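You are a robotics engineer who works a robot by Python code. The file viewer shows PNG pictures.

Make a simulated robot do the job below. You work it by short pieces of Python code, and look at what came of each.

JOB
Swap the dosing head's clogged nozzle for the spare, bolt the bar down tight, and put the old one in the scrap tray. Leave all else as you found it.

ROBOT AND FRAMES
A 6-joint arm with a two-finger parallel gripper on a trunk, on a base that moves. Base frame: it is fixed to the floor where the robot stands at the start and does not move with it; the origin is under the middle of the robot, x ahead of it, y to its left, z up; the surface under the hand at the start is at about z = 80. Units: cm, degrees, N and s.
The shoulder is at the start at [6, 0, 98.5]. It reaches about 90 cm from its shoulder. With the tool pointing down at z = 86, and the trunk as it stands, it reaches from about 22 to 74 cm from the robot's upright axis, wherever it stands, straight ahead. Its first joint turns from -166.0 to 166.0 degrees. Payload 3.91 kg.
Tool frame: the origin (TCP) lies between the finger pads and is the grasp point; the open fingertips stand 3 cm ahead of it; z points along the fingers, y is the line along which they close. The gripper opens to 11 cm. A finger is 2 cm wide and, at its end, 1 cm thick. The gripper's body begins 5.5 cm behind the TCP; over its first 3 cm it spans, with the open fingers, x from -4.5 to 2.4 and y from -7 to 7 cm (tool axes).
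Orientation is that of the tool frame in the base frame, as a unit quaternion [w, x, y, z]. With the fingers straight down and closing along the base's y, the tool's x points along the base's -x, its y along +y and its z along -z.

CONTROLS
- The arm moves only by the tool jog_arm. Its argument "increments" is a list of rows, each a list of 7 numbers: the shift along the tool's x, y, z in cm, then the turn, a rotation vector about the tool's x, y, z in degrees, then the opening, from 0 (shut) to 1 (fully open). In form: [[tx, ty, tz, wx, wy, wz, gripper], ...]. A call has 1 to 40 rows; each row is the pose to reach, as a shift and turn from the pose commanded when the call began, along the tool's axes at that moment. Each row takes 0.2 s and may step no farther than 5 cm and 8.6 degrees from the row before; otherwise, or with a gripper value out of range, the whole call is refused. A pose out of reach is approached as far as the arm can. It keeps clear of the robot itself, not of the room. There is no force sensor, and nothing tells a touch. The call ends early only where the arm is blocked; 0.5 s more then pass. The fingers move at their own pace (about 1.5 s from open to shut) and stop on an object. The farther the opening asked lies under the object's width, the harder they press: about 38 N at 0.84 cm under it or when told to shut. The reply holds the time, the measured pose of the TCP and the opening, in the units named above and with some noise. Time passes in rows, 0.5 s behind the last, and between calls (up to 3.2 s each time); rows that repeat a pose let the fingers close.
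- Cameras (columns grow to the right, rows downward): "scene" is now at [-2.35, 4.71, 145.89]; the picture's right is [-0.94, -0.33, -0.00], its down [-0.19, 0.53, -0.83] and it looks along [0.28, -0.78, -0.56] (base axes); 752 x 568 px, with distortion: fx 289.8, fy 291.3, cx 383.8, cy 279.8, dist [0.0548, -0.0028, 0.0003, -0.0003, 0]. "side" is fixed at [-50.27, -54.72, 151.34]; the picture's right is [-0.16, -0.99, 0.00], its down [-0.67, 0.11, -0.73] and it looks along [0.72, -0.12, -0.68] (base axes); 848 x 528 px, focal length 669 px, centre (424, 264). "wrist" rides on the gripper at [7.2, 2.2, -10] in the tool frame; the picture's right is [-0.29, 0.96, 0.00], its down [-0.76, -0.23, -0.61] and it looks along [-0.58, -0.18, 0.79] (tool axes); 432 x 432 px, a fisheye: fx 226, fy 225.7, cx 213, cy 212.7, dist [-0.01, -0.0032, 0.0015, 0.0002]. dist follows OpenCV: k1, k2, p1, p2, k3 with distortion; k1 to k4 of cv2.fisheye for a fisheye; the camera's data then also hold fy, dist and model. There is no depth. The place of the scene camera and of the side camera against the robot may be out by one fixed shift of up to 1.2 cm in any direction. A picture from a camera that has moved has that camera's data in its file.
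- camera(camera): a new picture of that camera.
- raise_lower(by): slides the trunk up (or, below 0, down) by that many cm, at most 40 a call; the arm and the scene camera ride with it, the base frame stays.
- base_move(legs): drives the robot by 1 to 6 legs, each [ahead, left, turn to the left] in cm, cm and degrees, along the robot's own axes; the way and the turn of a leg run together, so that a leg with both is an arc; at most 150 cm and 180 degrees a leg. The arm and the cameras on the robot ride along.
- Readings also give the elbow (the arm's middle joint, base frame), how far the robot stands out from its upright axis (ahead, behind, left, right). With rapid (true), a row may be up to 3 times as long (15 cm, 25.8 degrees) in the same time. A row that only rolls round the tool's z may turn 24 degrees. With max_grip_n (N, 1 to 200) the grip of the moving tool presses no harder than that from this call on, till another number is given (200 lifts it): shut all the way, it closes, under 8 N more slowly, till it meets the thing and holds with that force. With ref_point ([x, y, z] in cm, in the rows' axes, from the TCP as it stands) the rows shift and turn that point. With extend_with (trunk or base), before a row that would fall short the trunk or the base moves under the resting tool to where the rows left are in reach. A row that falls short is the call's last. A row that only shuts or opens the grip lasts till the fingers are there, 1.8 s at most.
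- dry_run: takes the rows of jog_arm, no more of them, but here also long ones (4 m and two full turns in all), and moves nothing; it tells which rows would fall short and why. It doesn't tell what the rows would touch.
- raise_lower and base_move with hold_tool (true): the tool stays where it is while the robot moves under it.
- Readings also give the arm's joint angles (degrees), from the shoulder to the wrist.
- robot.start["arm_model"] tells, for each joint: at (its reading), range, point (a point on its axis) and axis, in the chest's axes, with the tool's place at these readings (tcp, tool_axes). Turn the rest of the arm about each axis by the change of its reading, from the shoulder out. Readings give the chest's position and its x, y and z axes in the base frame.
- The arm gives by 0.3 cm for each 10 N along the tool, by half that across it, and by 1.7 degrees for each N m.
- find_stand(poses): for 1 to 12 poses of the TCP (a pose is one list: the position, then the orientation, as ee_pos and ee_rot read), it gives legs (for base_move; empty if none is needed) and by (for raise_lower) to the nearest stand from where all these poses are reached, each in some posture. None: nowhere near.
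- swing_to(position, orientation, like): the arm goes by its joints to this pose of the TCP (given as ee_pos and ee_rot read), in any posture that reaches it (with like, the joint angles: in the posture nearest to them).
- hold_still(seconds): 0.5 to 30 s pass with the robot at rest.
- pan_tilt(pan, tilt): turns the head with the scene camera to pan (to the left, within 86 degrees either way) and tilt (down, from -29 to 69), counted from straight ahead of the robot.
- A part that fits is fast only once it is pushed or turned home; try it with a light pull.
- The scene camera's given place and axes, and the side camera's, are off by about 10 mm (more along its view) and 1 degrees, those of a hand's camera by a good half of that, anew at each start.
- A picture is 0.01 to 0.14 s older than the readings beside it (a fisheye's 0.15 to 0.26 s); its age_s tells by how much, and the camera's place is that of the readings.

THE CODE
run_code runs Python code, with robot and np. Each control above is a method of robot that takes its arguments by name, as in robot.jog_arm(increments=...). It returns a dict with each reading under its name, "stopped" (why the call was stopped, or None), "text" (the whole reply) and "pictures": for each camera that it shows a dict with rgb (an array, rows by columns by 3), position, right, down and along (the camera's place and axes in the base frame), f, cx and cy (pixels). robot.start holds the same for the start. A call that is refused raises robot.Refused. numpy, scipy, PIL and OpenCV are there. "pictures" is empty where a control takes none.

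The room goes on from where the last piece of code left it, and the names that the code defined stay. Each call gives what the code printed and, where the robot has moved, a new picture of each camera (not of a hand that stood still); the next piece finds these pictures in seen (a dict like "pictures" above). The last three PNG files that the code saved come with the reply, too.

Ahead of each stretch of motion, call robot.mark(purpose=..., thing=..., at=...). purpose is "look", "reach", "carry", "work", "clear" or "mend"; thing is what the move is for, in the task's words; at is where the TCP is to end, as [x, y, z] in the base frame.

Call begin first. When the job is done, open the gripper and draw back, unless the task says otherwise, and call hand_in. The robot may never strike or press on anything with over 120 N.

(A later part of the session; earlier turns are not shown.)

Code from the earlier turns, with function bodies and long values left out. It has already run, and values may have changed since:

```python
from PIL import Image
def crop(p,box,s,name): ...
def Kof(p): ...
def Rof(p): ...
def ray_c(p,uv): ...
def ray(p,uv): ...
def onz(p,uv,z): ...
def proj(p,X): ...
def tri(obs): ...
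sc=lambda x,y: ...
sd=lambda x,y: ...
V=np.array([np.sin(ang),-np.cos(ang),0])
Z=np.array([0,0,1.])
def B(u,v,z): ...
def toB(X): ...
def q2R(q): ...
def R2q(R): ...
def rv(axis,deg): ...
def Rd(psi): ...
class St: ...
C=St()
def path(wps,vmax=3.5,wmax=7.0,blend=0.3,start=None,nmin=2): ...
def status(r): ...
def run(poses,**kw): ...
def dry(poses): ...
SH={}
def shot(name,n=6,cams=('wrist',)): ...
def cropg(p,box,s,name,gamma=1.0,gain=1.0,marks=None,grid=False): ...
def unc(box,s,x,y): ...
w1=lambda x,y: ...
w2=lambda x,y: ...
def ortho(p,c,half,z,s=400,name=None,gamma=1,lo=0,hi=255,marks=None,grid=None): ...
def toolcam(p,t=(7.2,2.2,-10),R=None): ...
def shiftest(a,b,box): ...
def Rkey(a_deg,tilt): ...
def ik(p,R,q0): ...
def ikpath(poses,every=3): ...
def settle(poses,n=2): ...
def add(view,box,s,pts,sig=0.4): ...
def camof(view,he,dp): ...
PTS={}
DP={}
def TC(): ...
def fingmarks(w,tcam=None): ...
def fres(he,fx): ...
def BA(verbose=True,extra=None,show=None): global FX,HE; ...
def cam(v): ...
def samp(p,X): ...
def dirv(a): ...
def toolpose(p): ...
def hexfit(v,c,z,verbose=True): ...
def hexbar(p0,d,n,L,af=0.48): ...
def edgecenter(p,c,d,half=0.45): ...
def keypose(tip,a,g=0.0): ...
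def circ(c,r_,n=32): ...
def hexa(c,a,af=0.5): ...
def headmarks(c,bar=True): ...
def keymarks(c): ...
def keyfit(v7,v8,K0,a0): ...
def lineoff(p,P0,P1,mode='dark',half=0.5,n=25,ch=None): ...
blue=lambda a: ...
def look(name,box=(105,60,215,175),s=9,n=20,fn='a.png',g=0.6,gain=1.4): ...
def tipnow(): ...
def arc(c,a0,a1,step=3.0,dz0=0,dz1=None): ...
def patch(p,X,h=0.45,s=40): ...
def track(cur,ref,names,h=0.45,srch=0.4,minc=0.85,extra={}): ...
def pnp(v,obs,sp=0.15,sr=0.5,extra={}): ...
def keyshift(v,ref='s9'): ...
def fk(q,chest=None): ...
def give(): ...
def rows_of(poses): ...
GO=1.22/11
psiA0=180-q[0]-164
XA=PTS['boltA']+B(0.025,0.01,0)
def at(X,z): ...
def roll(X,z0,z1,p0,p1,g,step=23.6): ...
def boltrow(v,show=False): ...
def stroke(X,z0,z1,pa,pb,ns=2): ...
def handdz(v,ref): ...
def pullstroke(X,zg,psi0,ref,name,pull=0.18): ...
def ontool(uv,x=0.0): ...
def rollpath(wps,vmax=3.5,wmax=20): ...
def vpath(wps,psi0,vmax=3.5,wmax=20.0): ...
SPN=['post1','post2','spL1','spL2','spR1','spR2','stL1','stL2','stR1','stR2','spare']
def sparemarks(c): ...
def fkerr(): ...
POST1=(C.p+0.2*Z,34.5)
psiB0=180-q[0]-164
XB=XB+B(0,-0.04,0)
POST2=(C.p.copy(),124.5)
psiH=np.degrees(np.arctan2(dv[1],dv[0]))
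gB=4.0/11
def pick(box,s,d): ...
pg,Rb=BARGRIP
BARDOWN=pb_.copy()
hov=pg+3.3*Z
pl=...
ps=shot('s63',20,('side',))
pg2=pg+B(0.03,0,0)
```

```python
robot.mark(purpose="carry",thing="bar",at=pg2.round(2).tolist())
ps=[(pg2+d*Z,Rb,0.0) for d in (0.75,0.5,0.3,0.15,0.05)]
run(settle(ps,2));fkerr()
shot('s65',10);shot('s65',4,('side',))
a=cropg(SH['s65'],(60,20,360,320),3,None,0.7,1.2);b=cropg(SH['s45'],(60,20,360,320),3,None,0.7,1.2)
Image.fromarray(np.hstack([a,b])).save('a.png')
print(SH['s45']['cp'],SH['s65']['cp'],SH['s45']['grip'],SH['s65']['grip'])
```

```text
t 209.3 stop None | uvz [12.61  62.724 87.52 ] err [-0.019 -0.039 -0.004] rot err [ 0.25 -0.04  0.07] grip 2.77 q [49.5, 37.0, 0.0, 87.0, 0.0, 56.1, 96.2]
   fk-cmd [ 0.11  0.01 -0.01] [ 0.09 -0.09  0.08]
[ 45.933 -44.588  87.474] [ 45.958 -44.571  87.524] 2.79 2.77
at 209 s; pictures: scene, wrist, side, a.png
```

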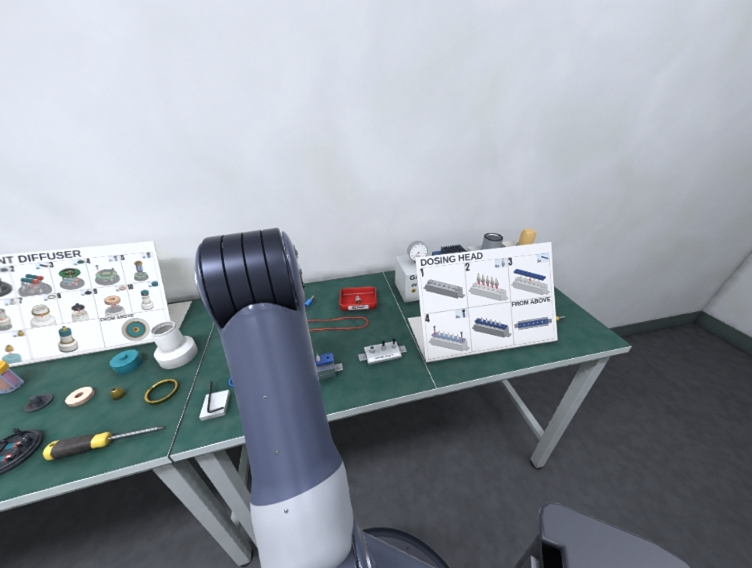

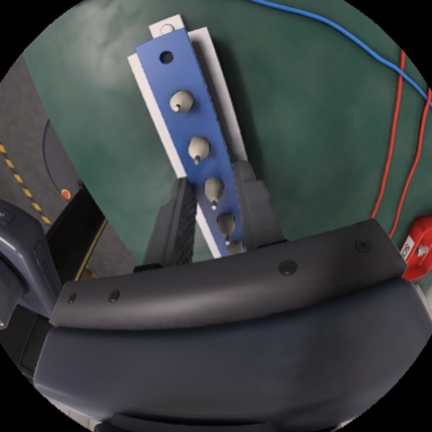

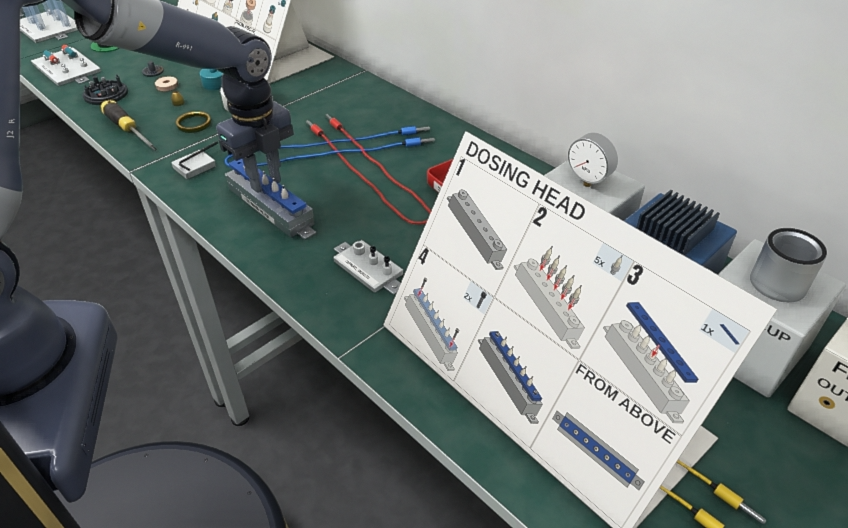

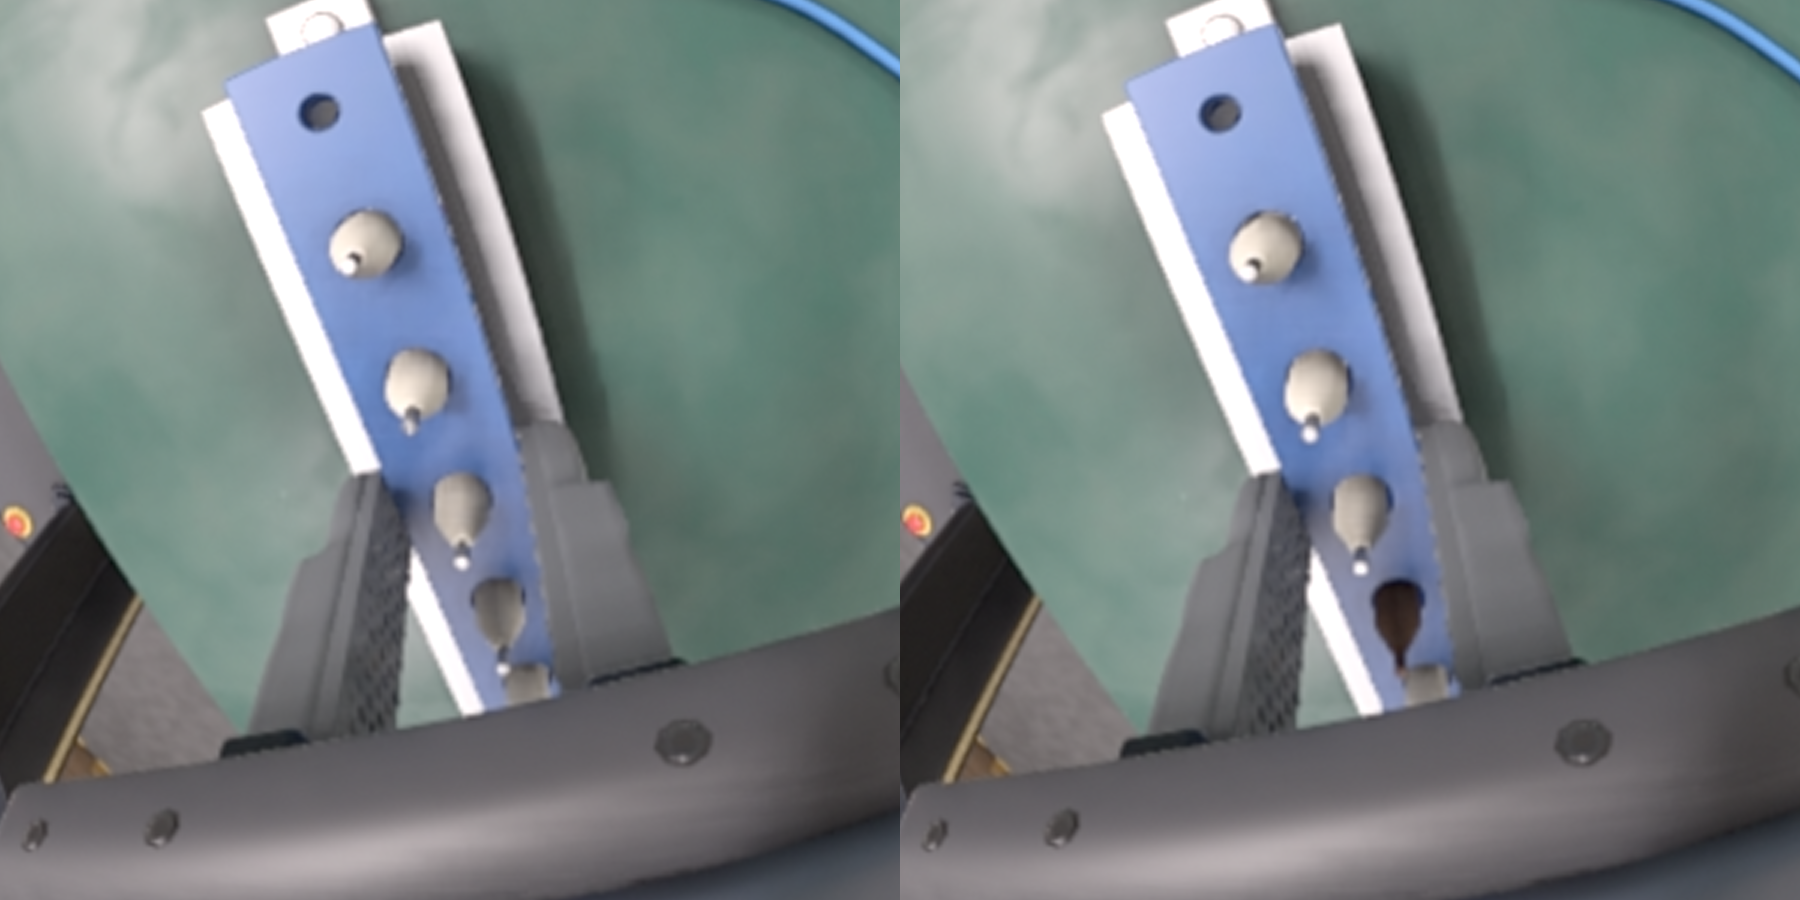

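```python
robot.mark(purpose="clear",thing="bar",at=at(pg2,91.2).round(2).tolist())
run([(pg2,Rb,0.0),(pg2,Rb,gB)]);fkerr()
robot.mark(purpose="reach",thing="bolt",at=at(POST1[0],88.6).round(2).tolist())
g2=2.2/11
ps=vpath([(at(pg2,91.2),psiH,gB,2.5),(at(pg2+B(-9,0.8,0),91.8),34.4,gB,4.0),(at(POST1[0]+B(1.5,0,0),90.6),34.5,g2,4.0),(at(POST1[0],88.6),34.5,g2,1.5)],psiH)
for p in ps: print(toB(p[0]).round(2),round(p[2]*11,2))
run(settle(ps,2));fkerr()
shot('s66',16);shot('s66',4,('side',))
c=cam('s66')
cropg(c,(130,90,270,230),7,'a.png',0.7,1.2,marks=sparemarks(c))
print(list(PTS))
```

```text
t 210.0 stop None | uvz [12.656 62.816 87.54 ] err [0.027 0.053 0.066] rot err [ 0.14 -0.08  0.07] grip 3.98 q [49.5, 37.0, 0.0, 87.1, 0.0, 56.1, 96.3]
   fk-cmd [ 0.1  -0.06 -0.01] [ 0.19 -0.1  -0.02]
[12.63 62.76 88.69] 4.0
[12.02 62.82 90.78] 4.0
[ 8.87 63.1  91.45] 4.0
[ 5.   63.44 91.69] 4.0
[ 1.13 63.83 91.63] 2.2
[-2.73 64.24 91.35] 2.2
[-6.6  64.65 91.08] 2.2
[-10.46  65.06  90.81] 2.2
[-13.45  65.36  90.28] 2.2
[-14.57  65.39  89.18] 2.2
[-15.01  65.39  88.6 ] 2.2
t 213.3 stop None | uvz [-14.936  65.5    88.57 ] err [ 0.076  0.11  -0.03 ] rot err [ 0.22  0.07 -0.31] grip 2.16 q [80.9, 45.8, 0.0, 69.1, 0.0, 65.2, 64.9]
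   fk-cmd [0.17 0.02 0.01] [ 0.08 -0.04 -0.29]
['n1', 'n2', 'n3', 'barA1', 'barA2', 'bodA1', 'bodA2', 'tabA1', 'tabA2', 'barB1', 'kL1', 'kR1', 'kR2', 'kL2', 'boltA', 'n4', 'n5', 'barB2', 'bodB1', 'bodB2', 'spR2', 'tabB1', 'tabB2', 'boltB', 'post1', 'post2', 'spR1', 'spL1', 'spL2', 'stR1', 'stR2', 'stL1', 'stL2', 'kR1b', 'kR2b', 'spare']
at 213 s; pictures: scene, wrist, side, a.png
```

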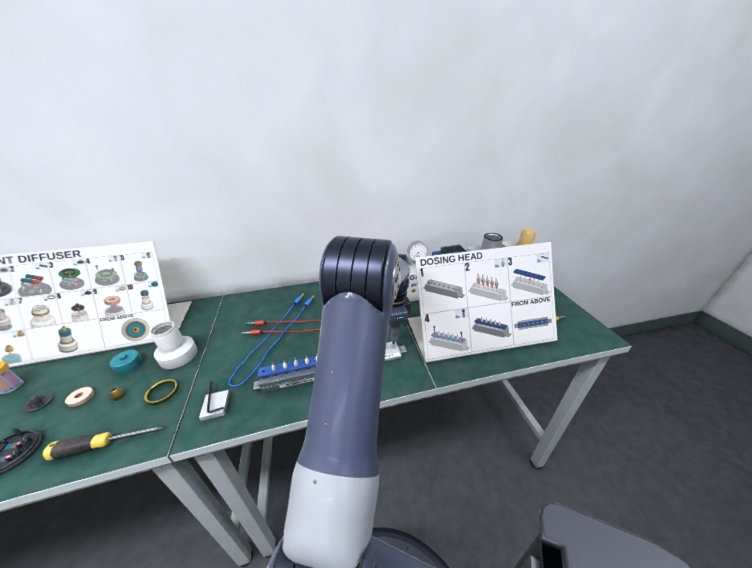

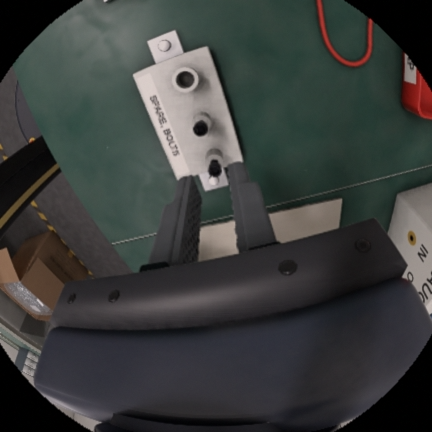

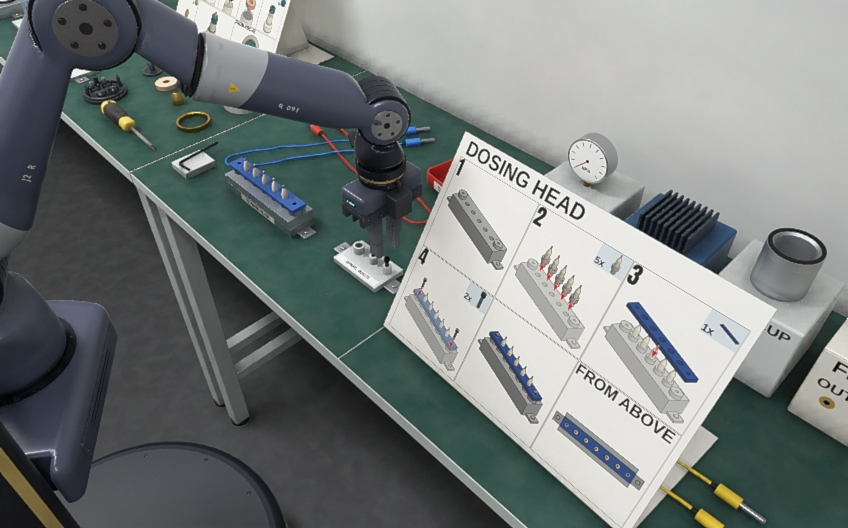

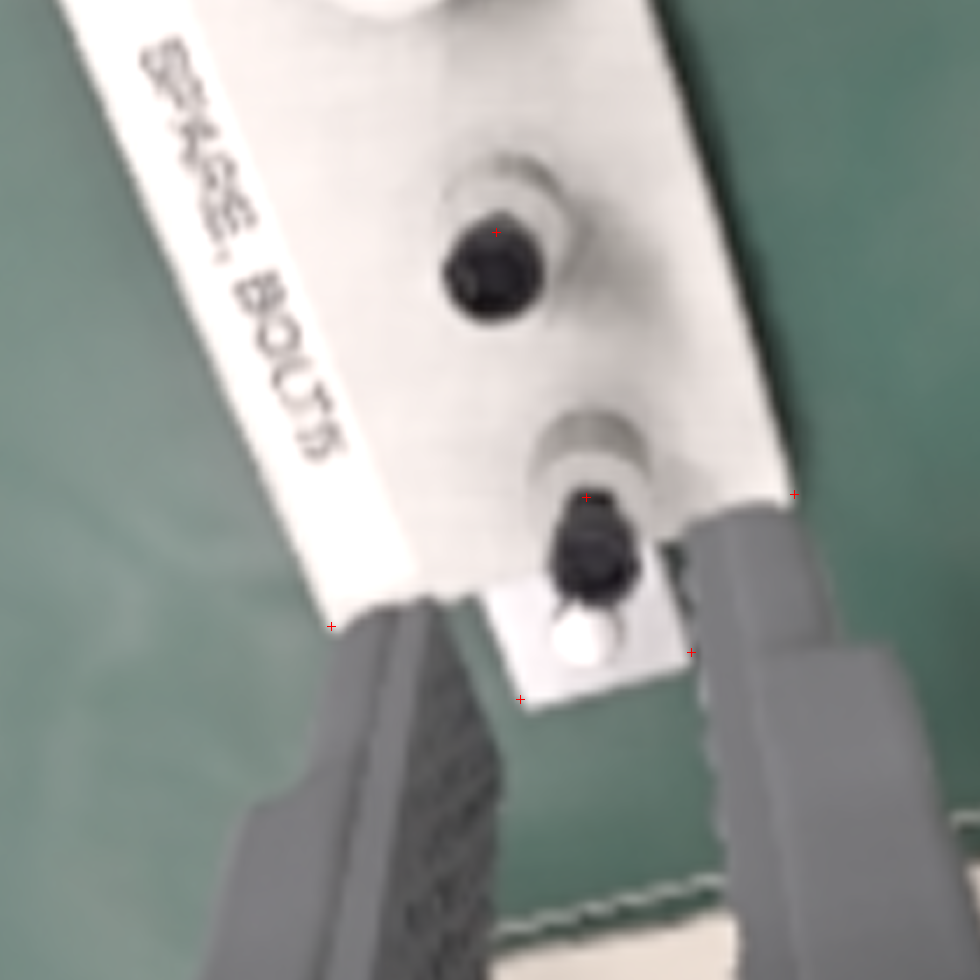

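```python
shot('s67',20);c=cam('s67')
X1=POST1[0];X2=POST2[0]
mk=[]
for X in (X1,X2):
    for z,r in ((83.7,0.425),(83.2,0.425),(82.34,0.25)):
        th=np.radians(np.arange(0,361,10));mk.append(proj(c,at(X,z)+r*np.c_[np.cos(th),np.sin(th),0*th]))
cropg(c,(180,105,245,190),12,'a.png',0.6,1.3,marks=mk+sparemarks(c))
for n in ['s35','s36','s37','s42','s43']: print(n,toB(SH[n]['cp']).round(2),SH[n]['grip'])
```

```text
s35 [-15.    65.36  88.15] 0.82
s36 [-15.01  65.39  86.18] 0.82
s37 [ 4.48 62.71 89.19] 1.23
s42 [-11.79  65.46  88.1 ] 0.89
s43 [-11.83  65.46  86.3 ] 0.89
at 213 s; pictures: a.png
```

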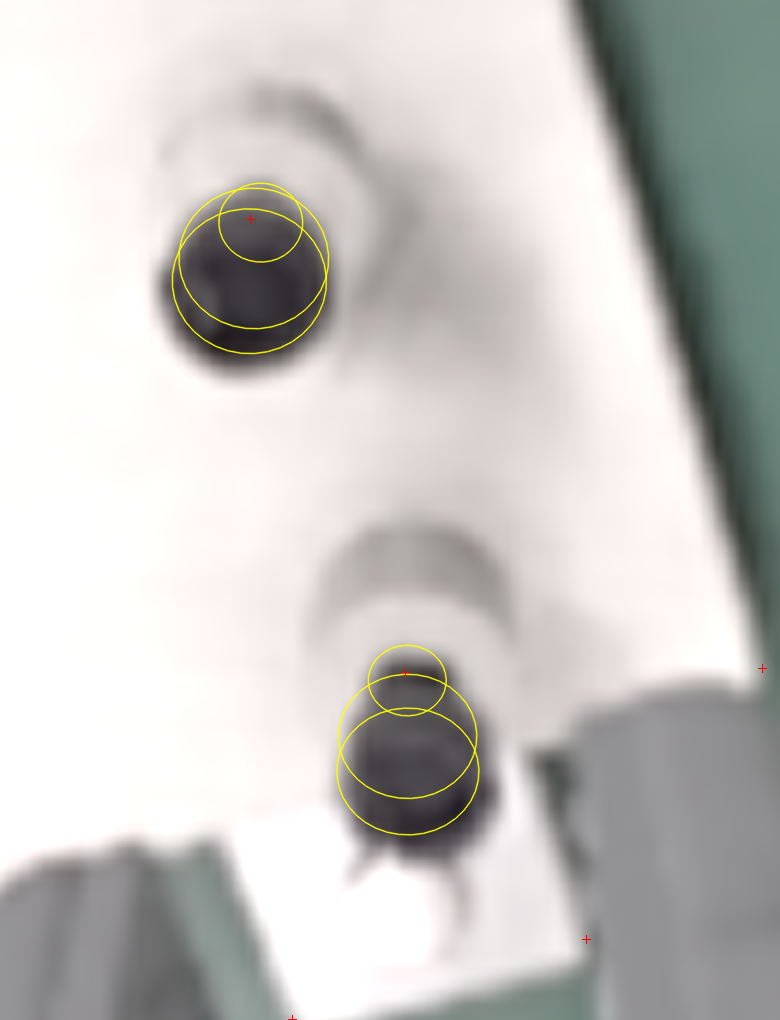

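```python
print(SPN,[ (n,n in DP) for n in ['s35','s36','s42','s43','s55','s56','s57','s58','s52','s53','s54']])
for n in ['s50','s51','s52','s53','s54','s55','s56','s57','s58']: print(n,toB(SH[n]['cp']).round(2),SH[n]['grip'])
obs=track(cam('s67'),cam('s35'),['spR1','spR2','spL1','spL2','stR1','stR2','stL1','stL2','spare'],srch=0.5,minc=0.8);print({k:(v-proj(cam('s67'),PTS[k])[0]).round(2) for k,v in obs.items()})
c=pnp('s67',obs)
mk=[]
for X in (X1,X2):
    for z,r in ((83.7,0.425),(83.2,0.425),(82.34,0.25)):
        mk.append(proj(c,circ(at(X,z),r)))
cropg(c,(180,105,245,190),12,'a.png',0.6,1.3,marks=mk+sparemarks(c))
```

```text
['post1', 'post2', 'spL1', 'spL2', 'spR1', 'spR2', 'stL1', 'stL2', 'stR1', 'stR2', 'spare'] [('s35', True), ('s36', False), ('s42', False), ('s43', False), ('s55', False), ('s56', False), ('s57', False), ('s58', False), ('s52', False), ('s53', False), ('s54', False)]
s50 [ 9.78 62.75 87.75] 0.93
s51 [ 9.78 62.75 88.45] 0.93
s52 [ 9.78 62.75 91.75] 0.93
s53 [-6.25 87.02 90.49] 0.93
s54 [-7.81 89.14 85.84] 0.93
s55 [-7.43 87.49 91.01] 2.65
s56 [-8.36 65.45 86.73] 2.05
s57 [-8.36 65.45 86.68] 0.94
s58 [ 9.78 62.75 89.75] 0.94
{'spR1': array([0.33, 1.69]), 'spR2': array([0.2 , 1.59]), 'spL1': array([-0.17,  0.47]), 'spL2': array([0.45, 0.47]), 'stR1': array([0.15, 1.53]), 'stR2': array([0.14, 1.49]), 'spare': array([-0.28, -4.13])}
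s67 n 7 rms 0.50 d [-0.3  -0.1  -0.08] rot [-0.76  2.33 -0.35] ['spR1', 'spR2']
at 213 s; pictures: a.png
```

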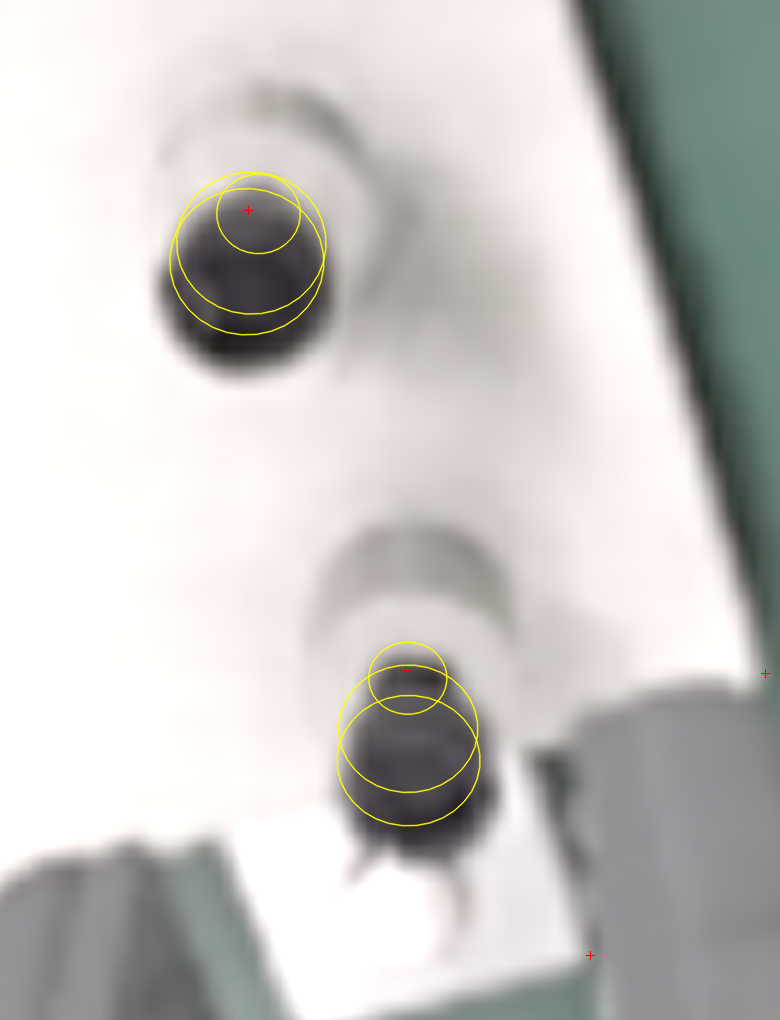

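```python
DP.pop('s67');obs.pop('spare')
c=pnp('s67',obs)
mk=[]
for X in (PTS['post1'],PTS['post2']):
    for z,r in ((83.7,0.425),(83.2,0.425),(82.34,0.25)):
        mk.append(proj(c,circ(at(X,z),r)))
a=cropg(c,(180,105,245,190),12,None,0.6,1.3,marks=mk+sparemarks(c))
b=cropg(cam('s35'),(180,105,245,190),12,None,0.6,1.3,marks=sparemarks(cam('s35')))
Image.fromarray(np.hstack([a,b])).save('a.png');print(toB(DP['s35'][:3]),np.degrees(toB(DP['s35'][3:])))
fkerr()
```

```text
s67 n 6 rms 0.27 d [ 0.14 -0.01  0.1 ] rot [-0.13 -0.18 -0.14] []
[ 0.004 -0.01   0.008] [-0.002  0.008 -0.02 ]
   fk-cmd [0.17 0.02 0.01] [ 0.08 -0.04 -0.29]
at 213 s; pictures: a.png
```

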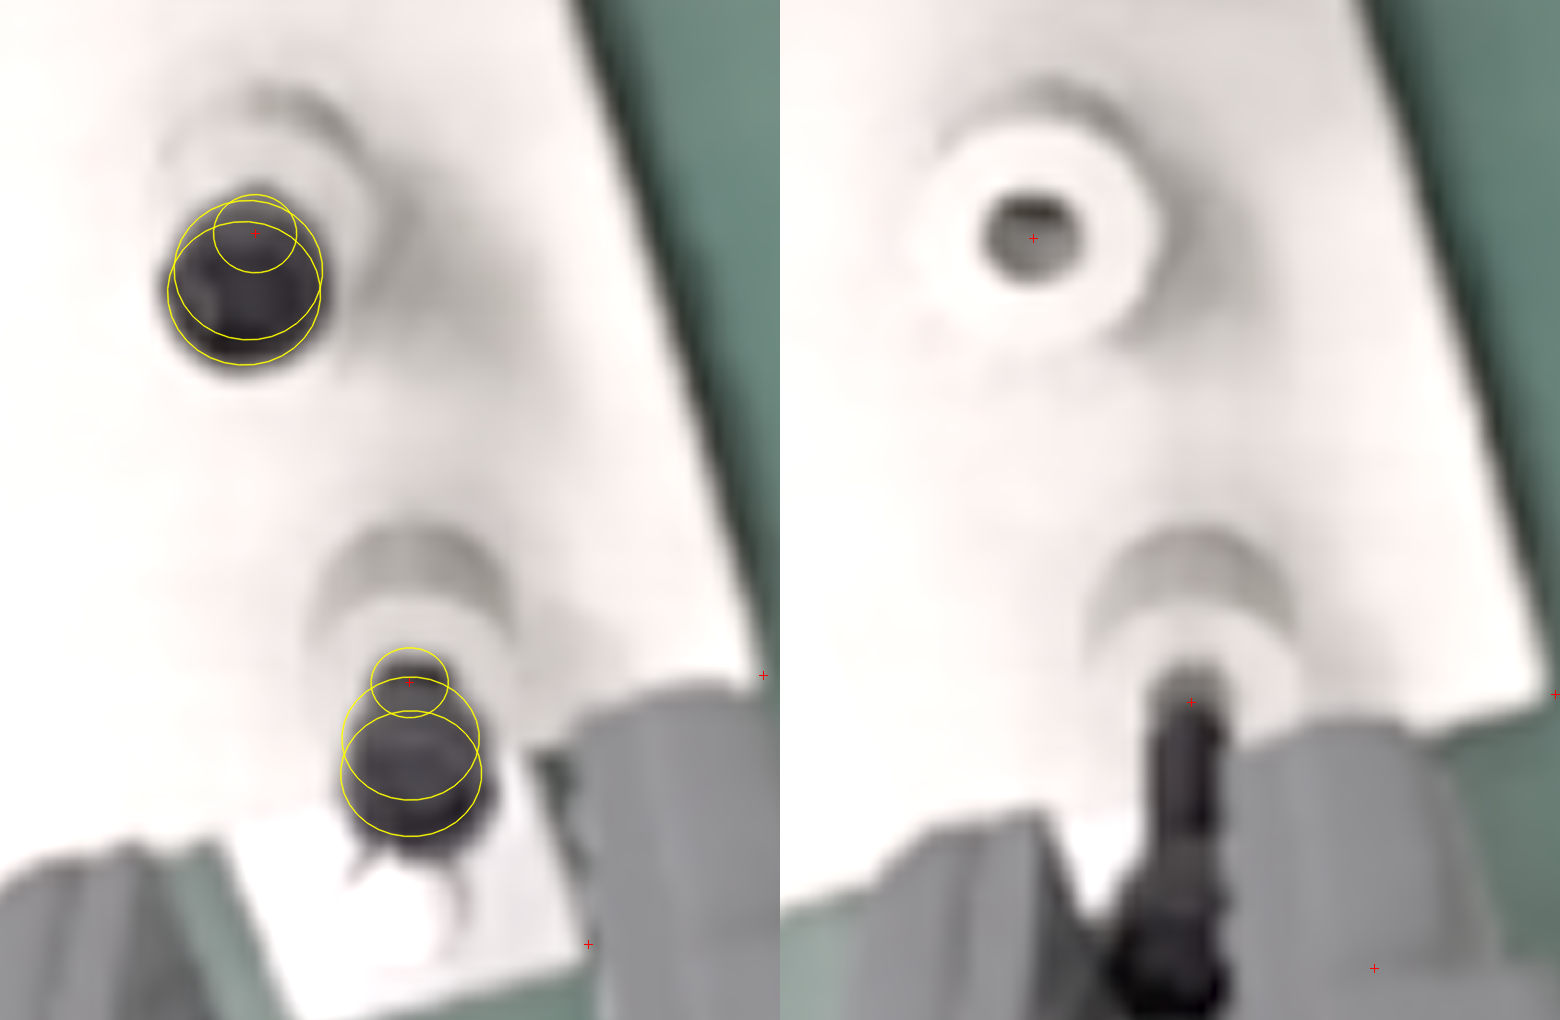

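```python
Xg=POST1[0]+B(-0.05,0.02,0)
robot.mark(purpose="reach",thing="bolt",at=at(Xg,86.24).round(2).tolist())
R1=Rd(34.5);g3=1.5/11
run([(at(Xg,87.8),R1,g3),(at(Xg,86.9),R1,g3),(at(Xg,86.4),R1,g3),(at(Xg,86.24),R1,g3),(at(Xg,86.24),R1,g3),(at(Xg,86.24),R1,0.0)]);fkerr()
shot('s68',10);print(boltrow('s68'))
robot.mark(purpose="carry",thing="bolt",at=at(Xg,88.15).round(2).tolist())
run(settle([(at(Xg,z),R1,0.0) for z in (86.5,87.0,87.7,88.15)],2));fkerr()
shot('s69',20);print(boltrow('s69'),boltrow('s35'))
a=cropg(cam('s69'),(185,145,240,215),14,None,0.6,1.3)
b=cropg(cam('s35'),(185,145,240,215),14,None,0.6,1.3)
Image.fromarray(np.hstack([a,b])).save('a.png')
```

```text
t 214.8 stop None | uvz [-15.062  65.595  86.22 ] err [-0.001  0.185 -0.02 ] rot err [0.22 0.07 0.16] grip 0.83 q [80.9, 47.9, 0.0, 69.8, 0.0, 62.5, 64.4]
   fk-cmd [0.17 0.09 0.06] [0.17 0.   0.21]
(np.float64(191.6999999999995), np.float64(2.45))
t 216.1 stop None | uvz [-14.989  65.488  88.23 ] err [0.073 0.078 0.08 ] rot err [0.22 0.07 0.16] grip 0.83 q [80.9, 46.1, 0.0, 69.2, 0.0, 64.9, 64.3]
   fk-cmd [ 0.22 -0.01  0.13] [0.17 0.   0.31]
(np.float64(191.29999999999953), np.float64(2.49)) (np.float64(189.19999999999965), np.float64(2.75))
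at 216 s; pictures: scene, wrist, side, a.png
```

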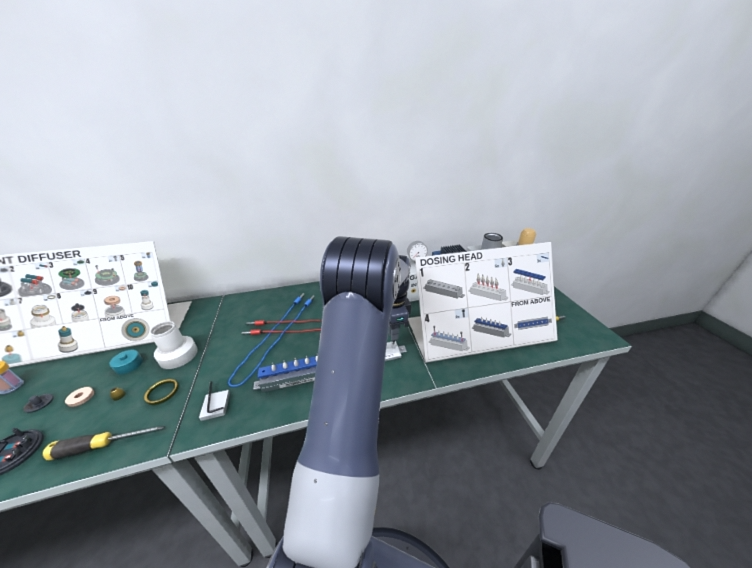

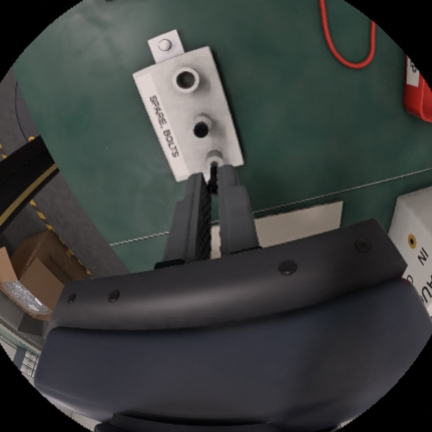

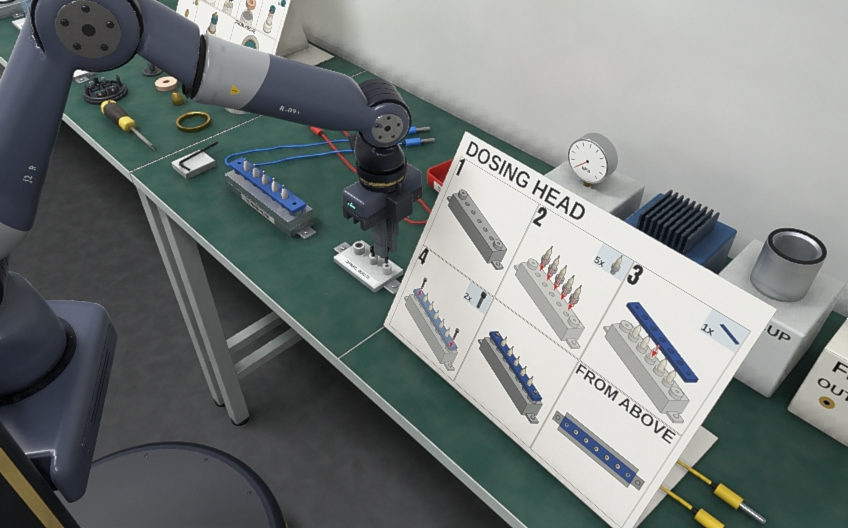

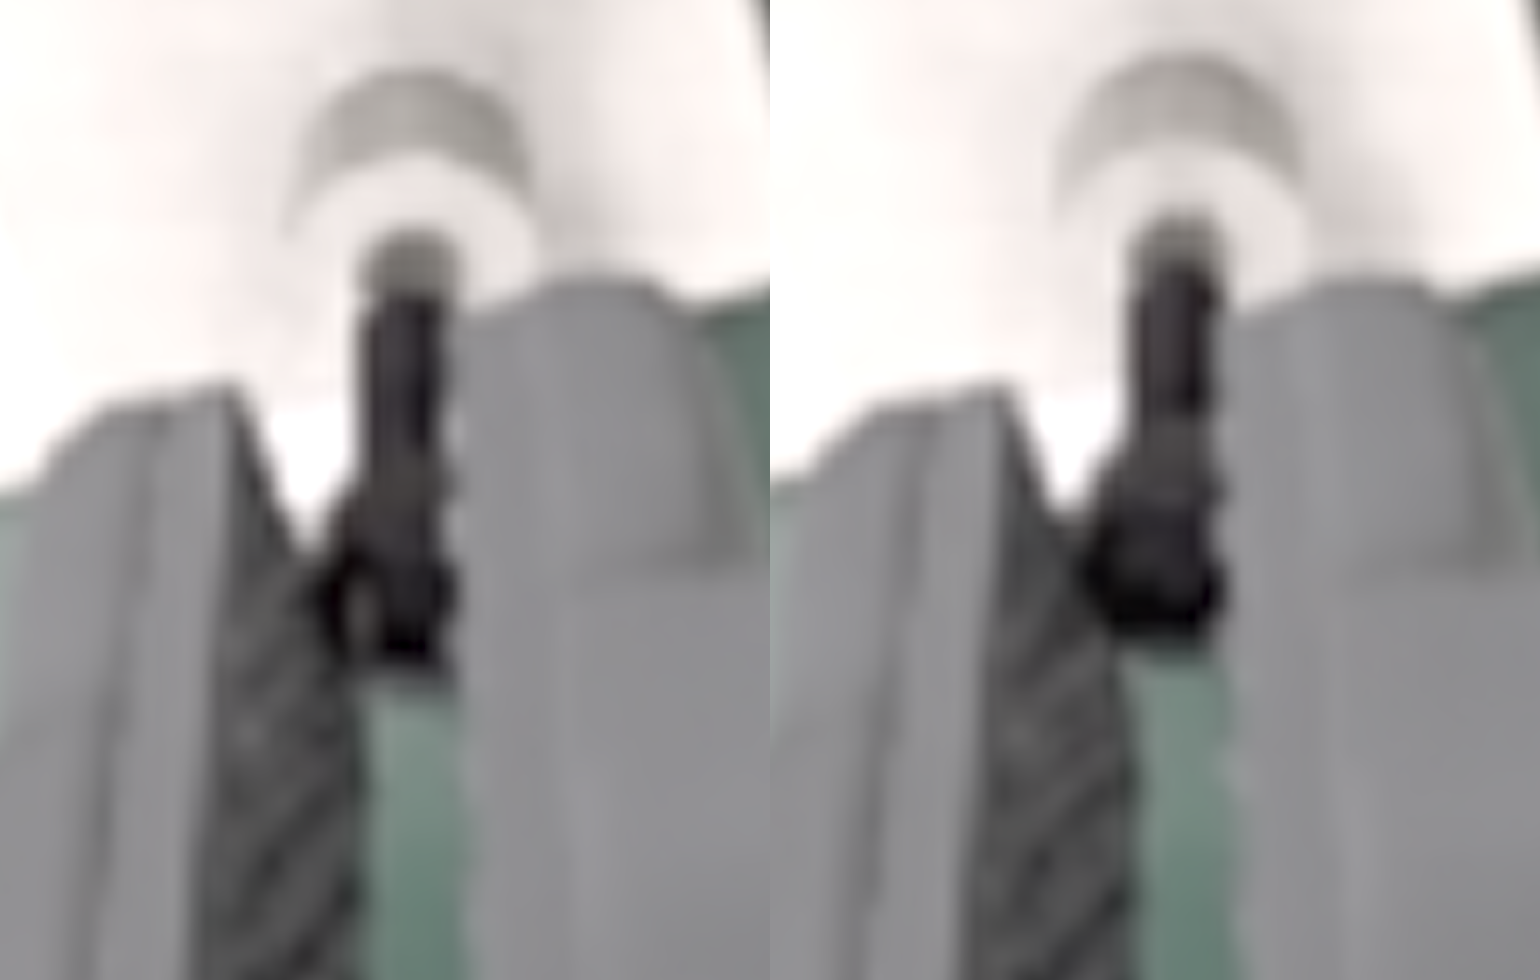

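```python
psA=psiA0+328
ps=vpath([(at(Xg+B(3,-0.3,0),90.5),56,0.0,3),(at(Xg+B(14,-1.6,0),93.2),135,0.0,3),(at(XA+B(-1.5,0,0),93.2),275,0.0,3),(at(XA,92.0),296,0.0,1.5),(at(XA,90.35),psA,0.0,1.0)],34.5)
print(len(ps));print([tuple(toB(p[0]).round(1)) for p in ps][::2])
ikpath(ps,6)
robot.mark(purpose="carry",thing="bolt",at=at(XA,90.35).round(2).tolist())
run(settle(ps,2));fkerr()
shot('s70',24);shot('s70',12,('side',))
c=cam('s70')
mk=[proj(c,circ(at(XA,84.99),0.35)),proj(c,circ(at(XA,84.35),0.265))]
cropg(c,(170,130,260,220),11,'a.png',0.6,1.3,marks=mk+headmarks(c));print(boltrow('s70'))
```

```text
34
[(np.float64(-14.5), np.float64(65.4), np.float64(88.6)), (np.float64(-12.2), np.float64(65.1), np.float64(90.3)), (np.float64(-9.8), np.float64(64.8), np.float64(91.0)), (np.float64(-7.5), np.float64(64.6), np.float64(91.6)), (np.float64(-5.2), np.float64(64.3), np.float64(92.2)), (np.float64(-2.9), np.float64(64.0), np.float64(92.8)), (np.float64(-0.5), np.float64(63.8), np.float64(93.2)), (np.float64(1.9), np.float64(63.7), np.float64(93.2)), (np.float64(4.4), np.float64(63.5), np.float64(93.2)), (np.float64(6.8), np.float64(63.4), np.float64(93.2)), (np.float64(9.2), np.float64(63.3), np.float64(93.2)), (np.float64(11.6), np.float64(63.2), np.float64(93.2)), (np.float64(14.1), np.float64(63.0), np.float64(93.2)), (np.float64(16.5), np.float64(62.9), np.float64(93.2)), (np.float64(18.9), np.float64(62.8), np.float64(93.2)), (np.float64(20.3), np.float64(62.8), np.float64(92.4)), (np.float64(20.8), np.float64(62.8), np.float64(90.8))]
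0 [-14.5  65.4  88.6] [81. 46. 70.  0. 65. 61.] 0.0
6 [-7.5 64.6 91.6] [74. 39. 76.  0. 65. 18.] 0.0
12 [-0.5 63.8 93.2] [ 66.  34.  81.   0.  65. -25.] 0.0
18 [ 6.8 63.4 93.2] [ 57.  33.  83.   0.  64. -66.] 0.0
24 [14.1 63.  93.2] [  48.   33.   83.    0.   64. -107.] 0.0
30 [20.3 62.8 92.4] [  40.   34.   81.    0.   64. -149.] 0.0
33 [20.8 62.8 90.4] [  40.   36.   82.    0.   61. -164.] 0.0
min [  40.   32.   70.    0.   61. -164.] max [81. 46. 83.  0. 66. 61.] maxstep [2. 2. 1. 0. 1. 8.]
t 224.2 stop None | uvz [20.844 62.838 90.41 ] err [0.01  0.084 0.06 ] rot err [-0.   -0.26 -0.03] grip 0.83 q [39.4, 36.1, 0.0, 82.4, -0.3, 61.4, -163.5]
   fk-cmd [ 0.13 -0.06  0.06] [-0.18 -0.3   0.02]
(np.float64(191.29999999999953), np.float64(2.49))
at 224 s; pictures: scene, wrist, side, a.png
```

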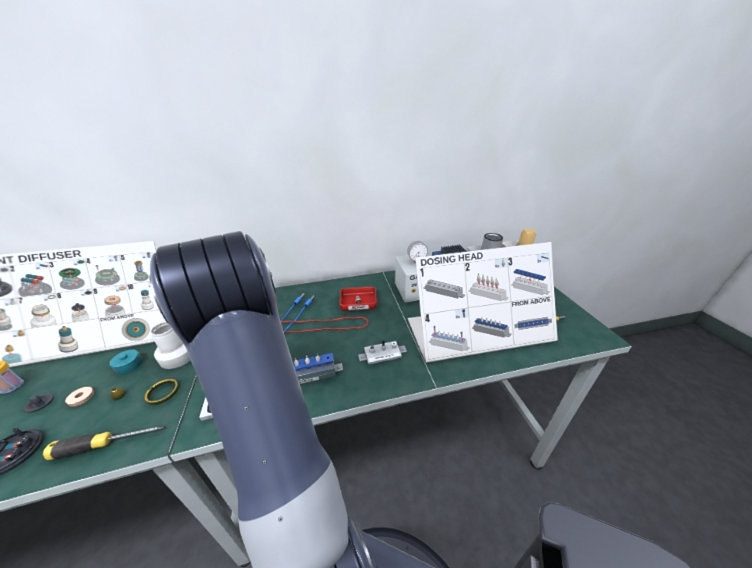

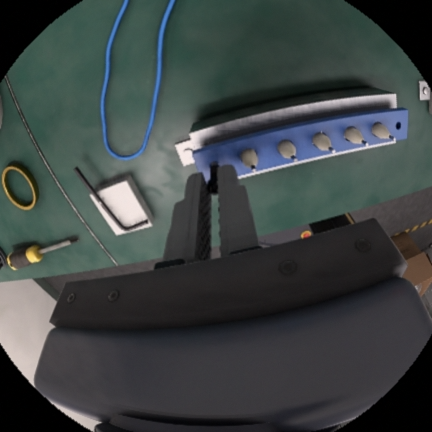

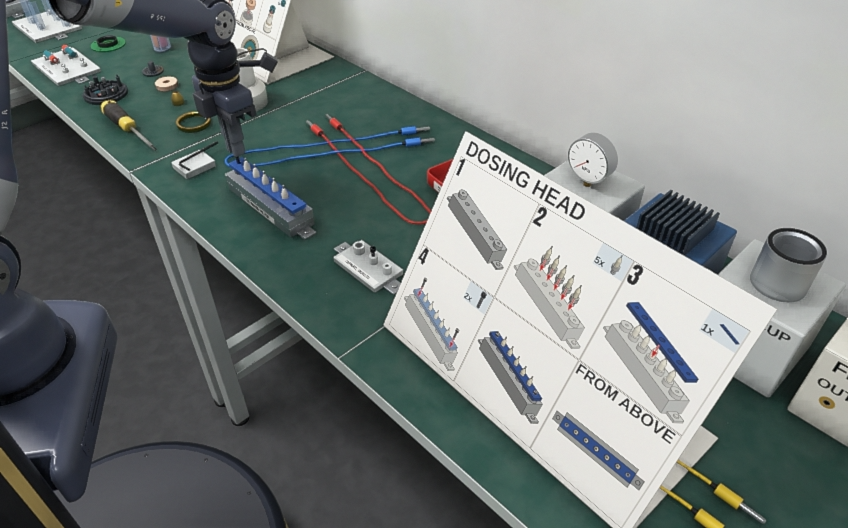

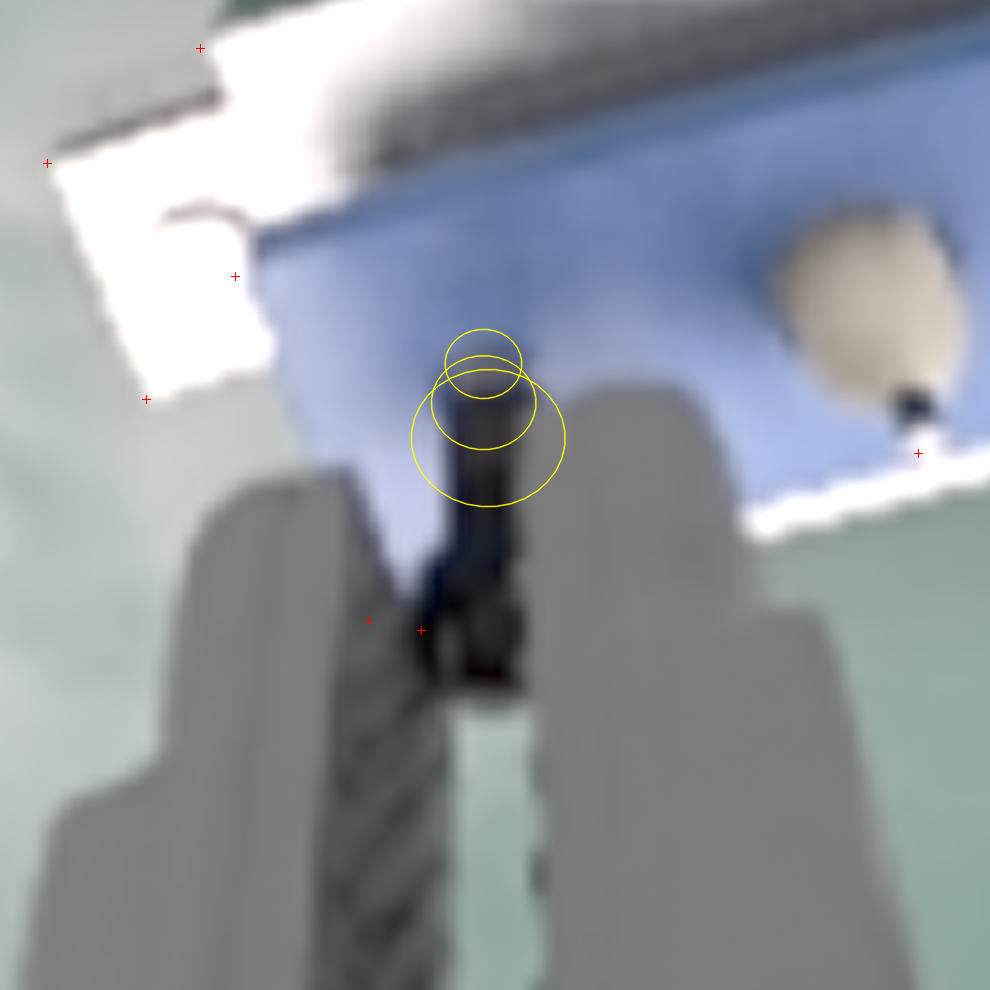

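```python
tcm=TC()
def toolcirc(x,y,z,r):
    th=np.linspace(0,2*np.pi,41);return proj(tcm,np.c_[x+r*np.cos(th),y+r*np.sin(th),np.full(41,z)])
box=(200,152,228,196)
ims=[]
for v,g,gain in (('s69',0.7,1.2),('s70',0.8,2.2)):
    ims.append(cropg(SH[v],box,22,None,g,gain))
ims.append(cropg(SH['s69'],box,22,None,0.7,1.2,marks=[toolcirc(-0.05,0,5.0,0.25),toolcirc(0,0,2.5,0.425),toolcirc(0,0,3.0,0.425)]))
Image.fromarray(np.hstack(ims)).save('a.png')
for n in SH:
    if not n.endswith(('side','scene')) and np.linalg.norm((SH[n]['cp']-XA)[:2])<1: print(n,toB(SH[n]['cp']).round(2),round(np.degrees(np.arctan2(SH[n]['cR'][1,0],SH[n]['cR'][0,0])),1),SH[n]['grip'])
```

```text
s27 [20.79 62.74 89.47] -23.8 1.08
s28 [20.83 62.75 88.08] -23.8 0.86
s29 [20.83 62.75 88.15] -55.8 0.86
s30 [20.83 62.75 88.37] -55.8 0.81
s31 [20.83 62.75 88.53] -55.8 0.85
s32 [20.83 62.75 88.77] -55.8 0.82
s33 [20.83 62.75 89.07] -55.8 0.82
s34 [20.83 62.75 93.6 ] -55.8 0.82
s70 [20.83 62.75 90.35] -55.8 0.83
at 224 s; pictures: a.png
```

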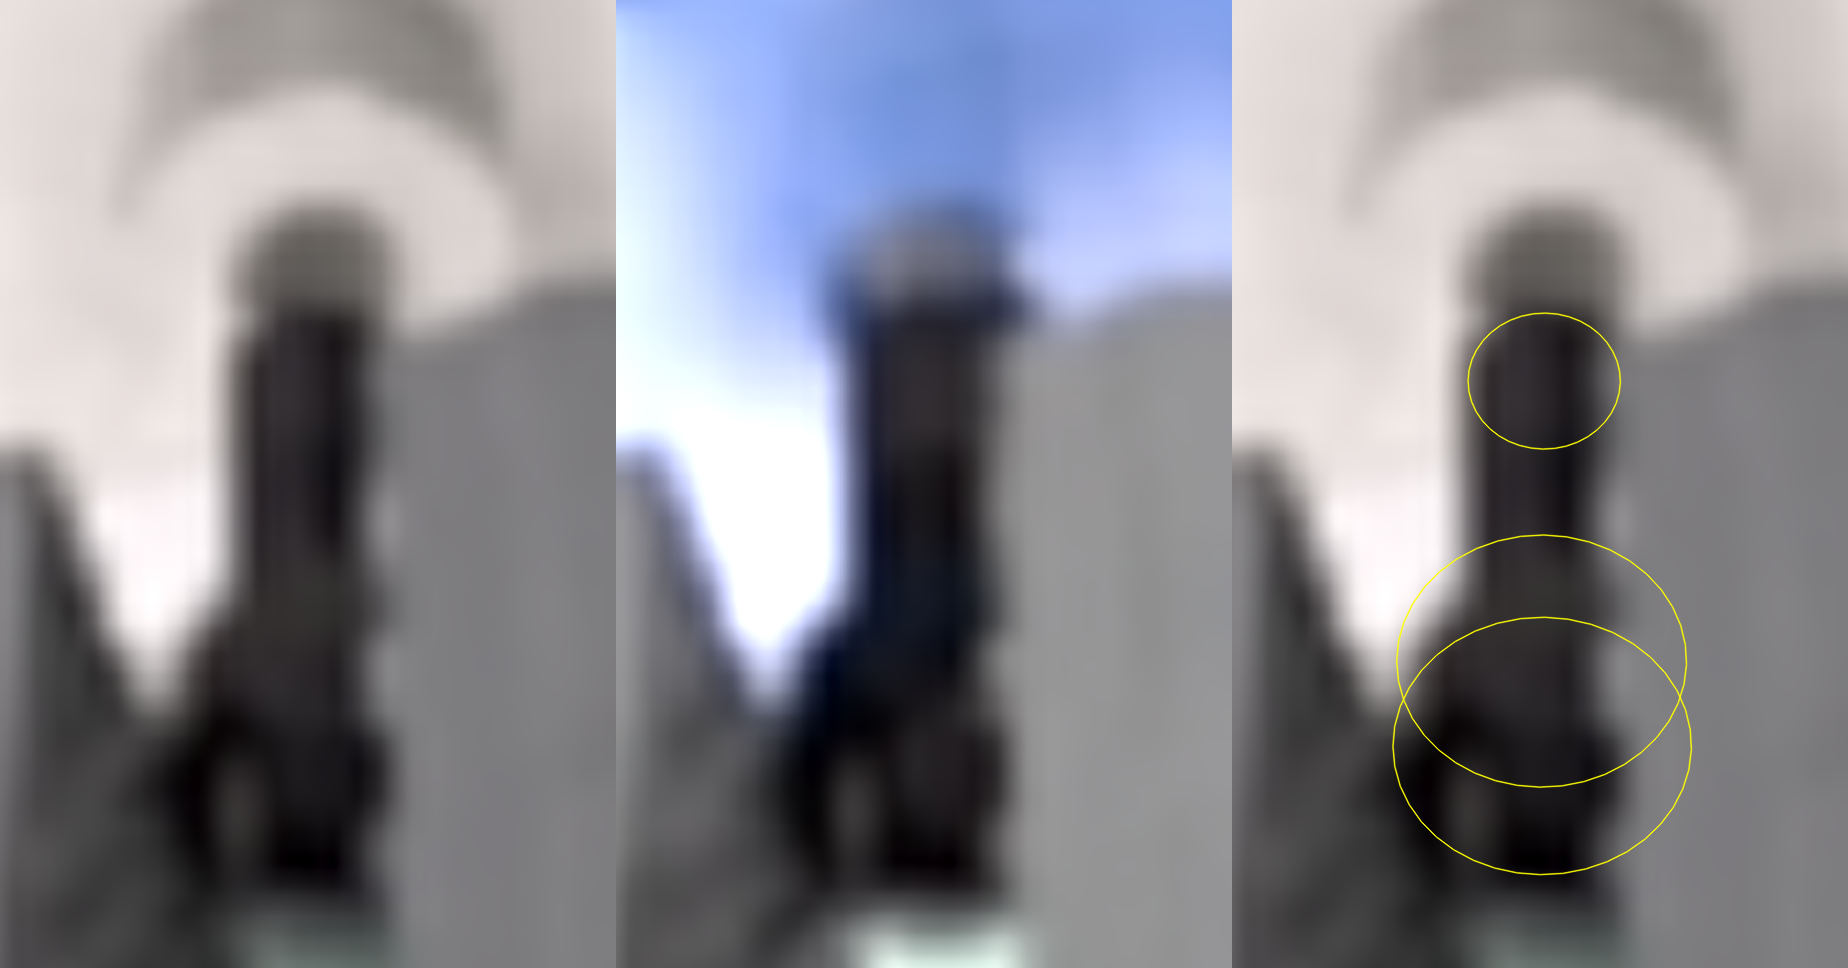

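```python
names=['tabA1','tabA2','bodA2','bodB2','n1','n2','n3','n5','kL2','kL1','kR1']
for v in ['s29','s31','s32','s33','s34','s70']:
    DP.pop(v,None)
ref=cam('s33')
for v in ['s29','s31','s32','s34','s70']:
    obs=track(cam(v),ref,names,srch=0.5,minc=0.8)
    print(v,{k:tuple((o-proj(cam(v),PTS[k])[0]).round(1)) for k,o in obs.items()})
    c=pnp(v,obs,sp=0.15,sr=0.3)
    P=SH[v]['cp']+SH[v]['cR']@[0,0,5.0];d=DP[v]
    print('     tip-point shift',toB(d[:3]+np.cross(d[3:],P-SH[v]['cp'])).round(3))
ims=[]
for v in ['s31','s33','s34','s70']:
    c=cam(v);ims.append(cropg(c,(195,125,235,196),12,None,0.7,1.6,marks=[proj(c,circ(at(XA,84.99),0.35))]))
Image.fromarray(np.hstack(ims)).save('a.png')
```

```text
s29 {'tabA1': (np.float64(-0.7), np.float64(-0.7)), 'tabA2': (np.float64(-0.6), np.float64(-0.9)), 'bodA2': (np.float64(-0.7), np.float64(-1.1)), 'bodB2': (np.float64(-0.7), np.float64(-0.3)), 'n1': (np.float64(-1.4), np.float64(-2.1)), 'n3': (np.float64(-1.0), np.float64(-1.4)), 'n5': (np.float64(-0.5), np.float64(-0.8)), 'kL2': (np.float64(-0.8), np.float64(-1.1)), 'kL1': (np.float64(-0.9), np.float64(-0.8)), 'kR1': (np.float64(-0.8), np.float64(-0.9))}
s29 n 10 rms 0.13 d [-0.05 -0.11  0.05] rot [-0.34  0.08  0.19] []
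     tip-point shift [-0.044 -0.081  0.055]
s31 {'tabA1': (np.float64(0.0), np.float64(0.1)), 'tabA2': (np.float64(-0.5), np.float64(0.2)), 'bodA2': (np.float64(-1.0), np.float64(-0.0)), 'bodB2': (np.float64(-0.9), np.float64(-4.0)), 'n1': (np.float64(-0.8), np.float64(-1.8)), 'n2': (np.float64(-0.3), np.float64(-2.7)), 'n3': (np.float64(-0.4), np.float64(-3.3)), 'n5': (np.float64(-0.0), np.float64(-4.0)), 'kL2': (np.float64(0.1), np.float64(1.1)), 'kL1': (np.float64(1.2), np.float64(0.8)), 'kR1': (np.float64(1.1), np.float64(1.1))}
s31 n 11 rms 0.12 d [-0.01 -0.08  0.  ] rot [-0.21 -0.12 -0.92] []
     tip-point shift [-0.019 -0.062  0.004]
s32 {'tabA1': (np.float64(-0.3), np.float64(-0.3)), 'tabA2': (np.float64(-0.3), np.float64(-0.5)), 'bodA2': (np.float64(-0.2), np.float64(-0.5)), 'bodB2': (np.float64(0.0), np.float64(0.3)), 'n1': (np.float64(0.0), np.float64(-0.7)), 'n2': (np.float64(0.2), np.float64(-0.5)), 'n3': (np.float64(0.1), np.float64(-0.3)), 'n5': (np.float64(0.2), np.float64(0.1)), 'kL2': (np.float64(-0.5), np.float64(-0.5)), 'kL1': (np.float64(-0.4), np.float64(-0.3)), 'kR1': (np.float64(-0.6), np.float64(-0.6))}
s32 n 11 rms 0.10 d [ 0.01 -0.05 -0.01] rot [-0.08 -0.04  0.21] []
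     tip-point shift [ 0.004 -0.046 -0.012]
s34 {'tabA1': (np.float64(-0.4), np.float64(-0.5)), 'tabA2': (np.float64(-0.6), np.float64(-0.8)), 'bodA2': (np.float64(-0.6), np.float64(-0.9)), 'bodB2': (np.float64(0.5), np.float64(-0.7)), 'kL2': (np.float64(-0.7), np.float64(-0.4)), 'kL1': (np.float64(-0.5), np.float64(-0.2)), 'kR1': (np.float64(-0.7), np.float64(-0.3))}
s34 n 7 rms 0.08 d [-0.01 -0.1  -0.1 ] rot [0.03 0.04 0.03] []
     tip-point shift [-0.007 -0.106 -0.1  ]
s70 {'tabA1': (np.float64(-0.0), np.float64(-1.1)), 'tabA2': (np.float64(-0.2), np.float64(-1.3)), 'bodA2': (np.float64(-0.1), np.float64(-1.6)), 'bodB2': (np.float64(-0.6), np.float64(-1.0)), 'kL2': (np.float64(-0.3), np.float64(-1.0)), 'kL1': (np.float64(-0.4), np.float64(-0.7)), 'kR1': (np.float64(-0.6), np.float64(-0.7))}
s70 n 7 rms 0.09 d [ 0.05 -0.12  0.04] rot [-0.11 -0.2   0.12] []
     tip-point shift [ 0.036 -0.11   0.041]
at 224 s; pictures: a.png
```

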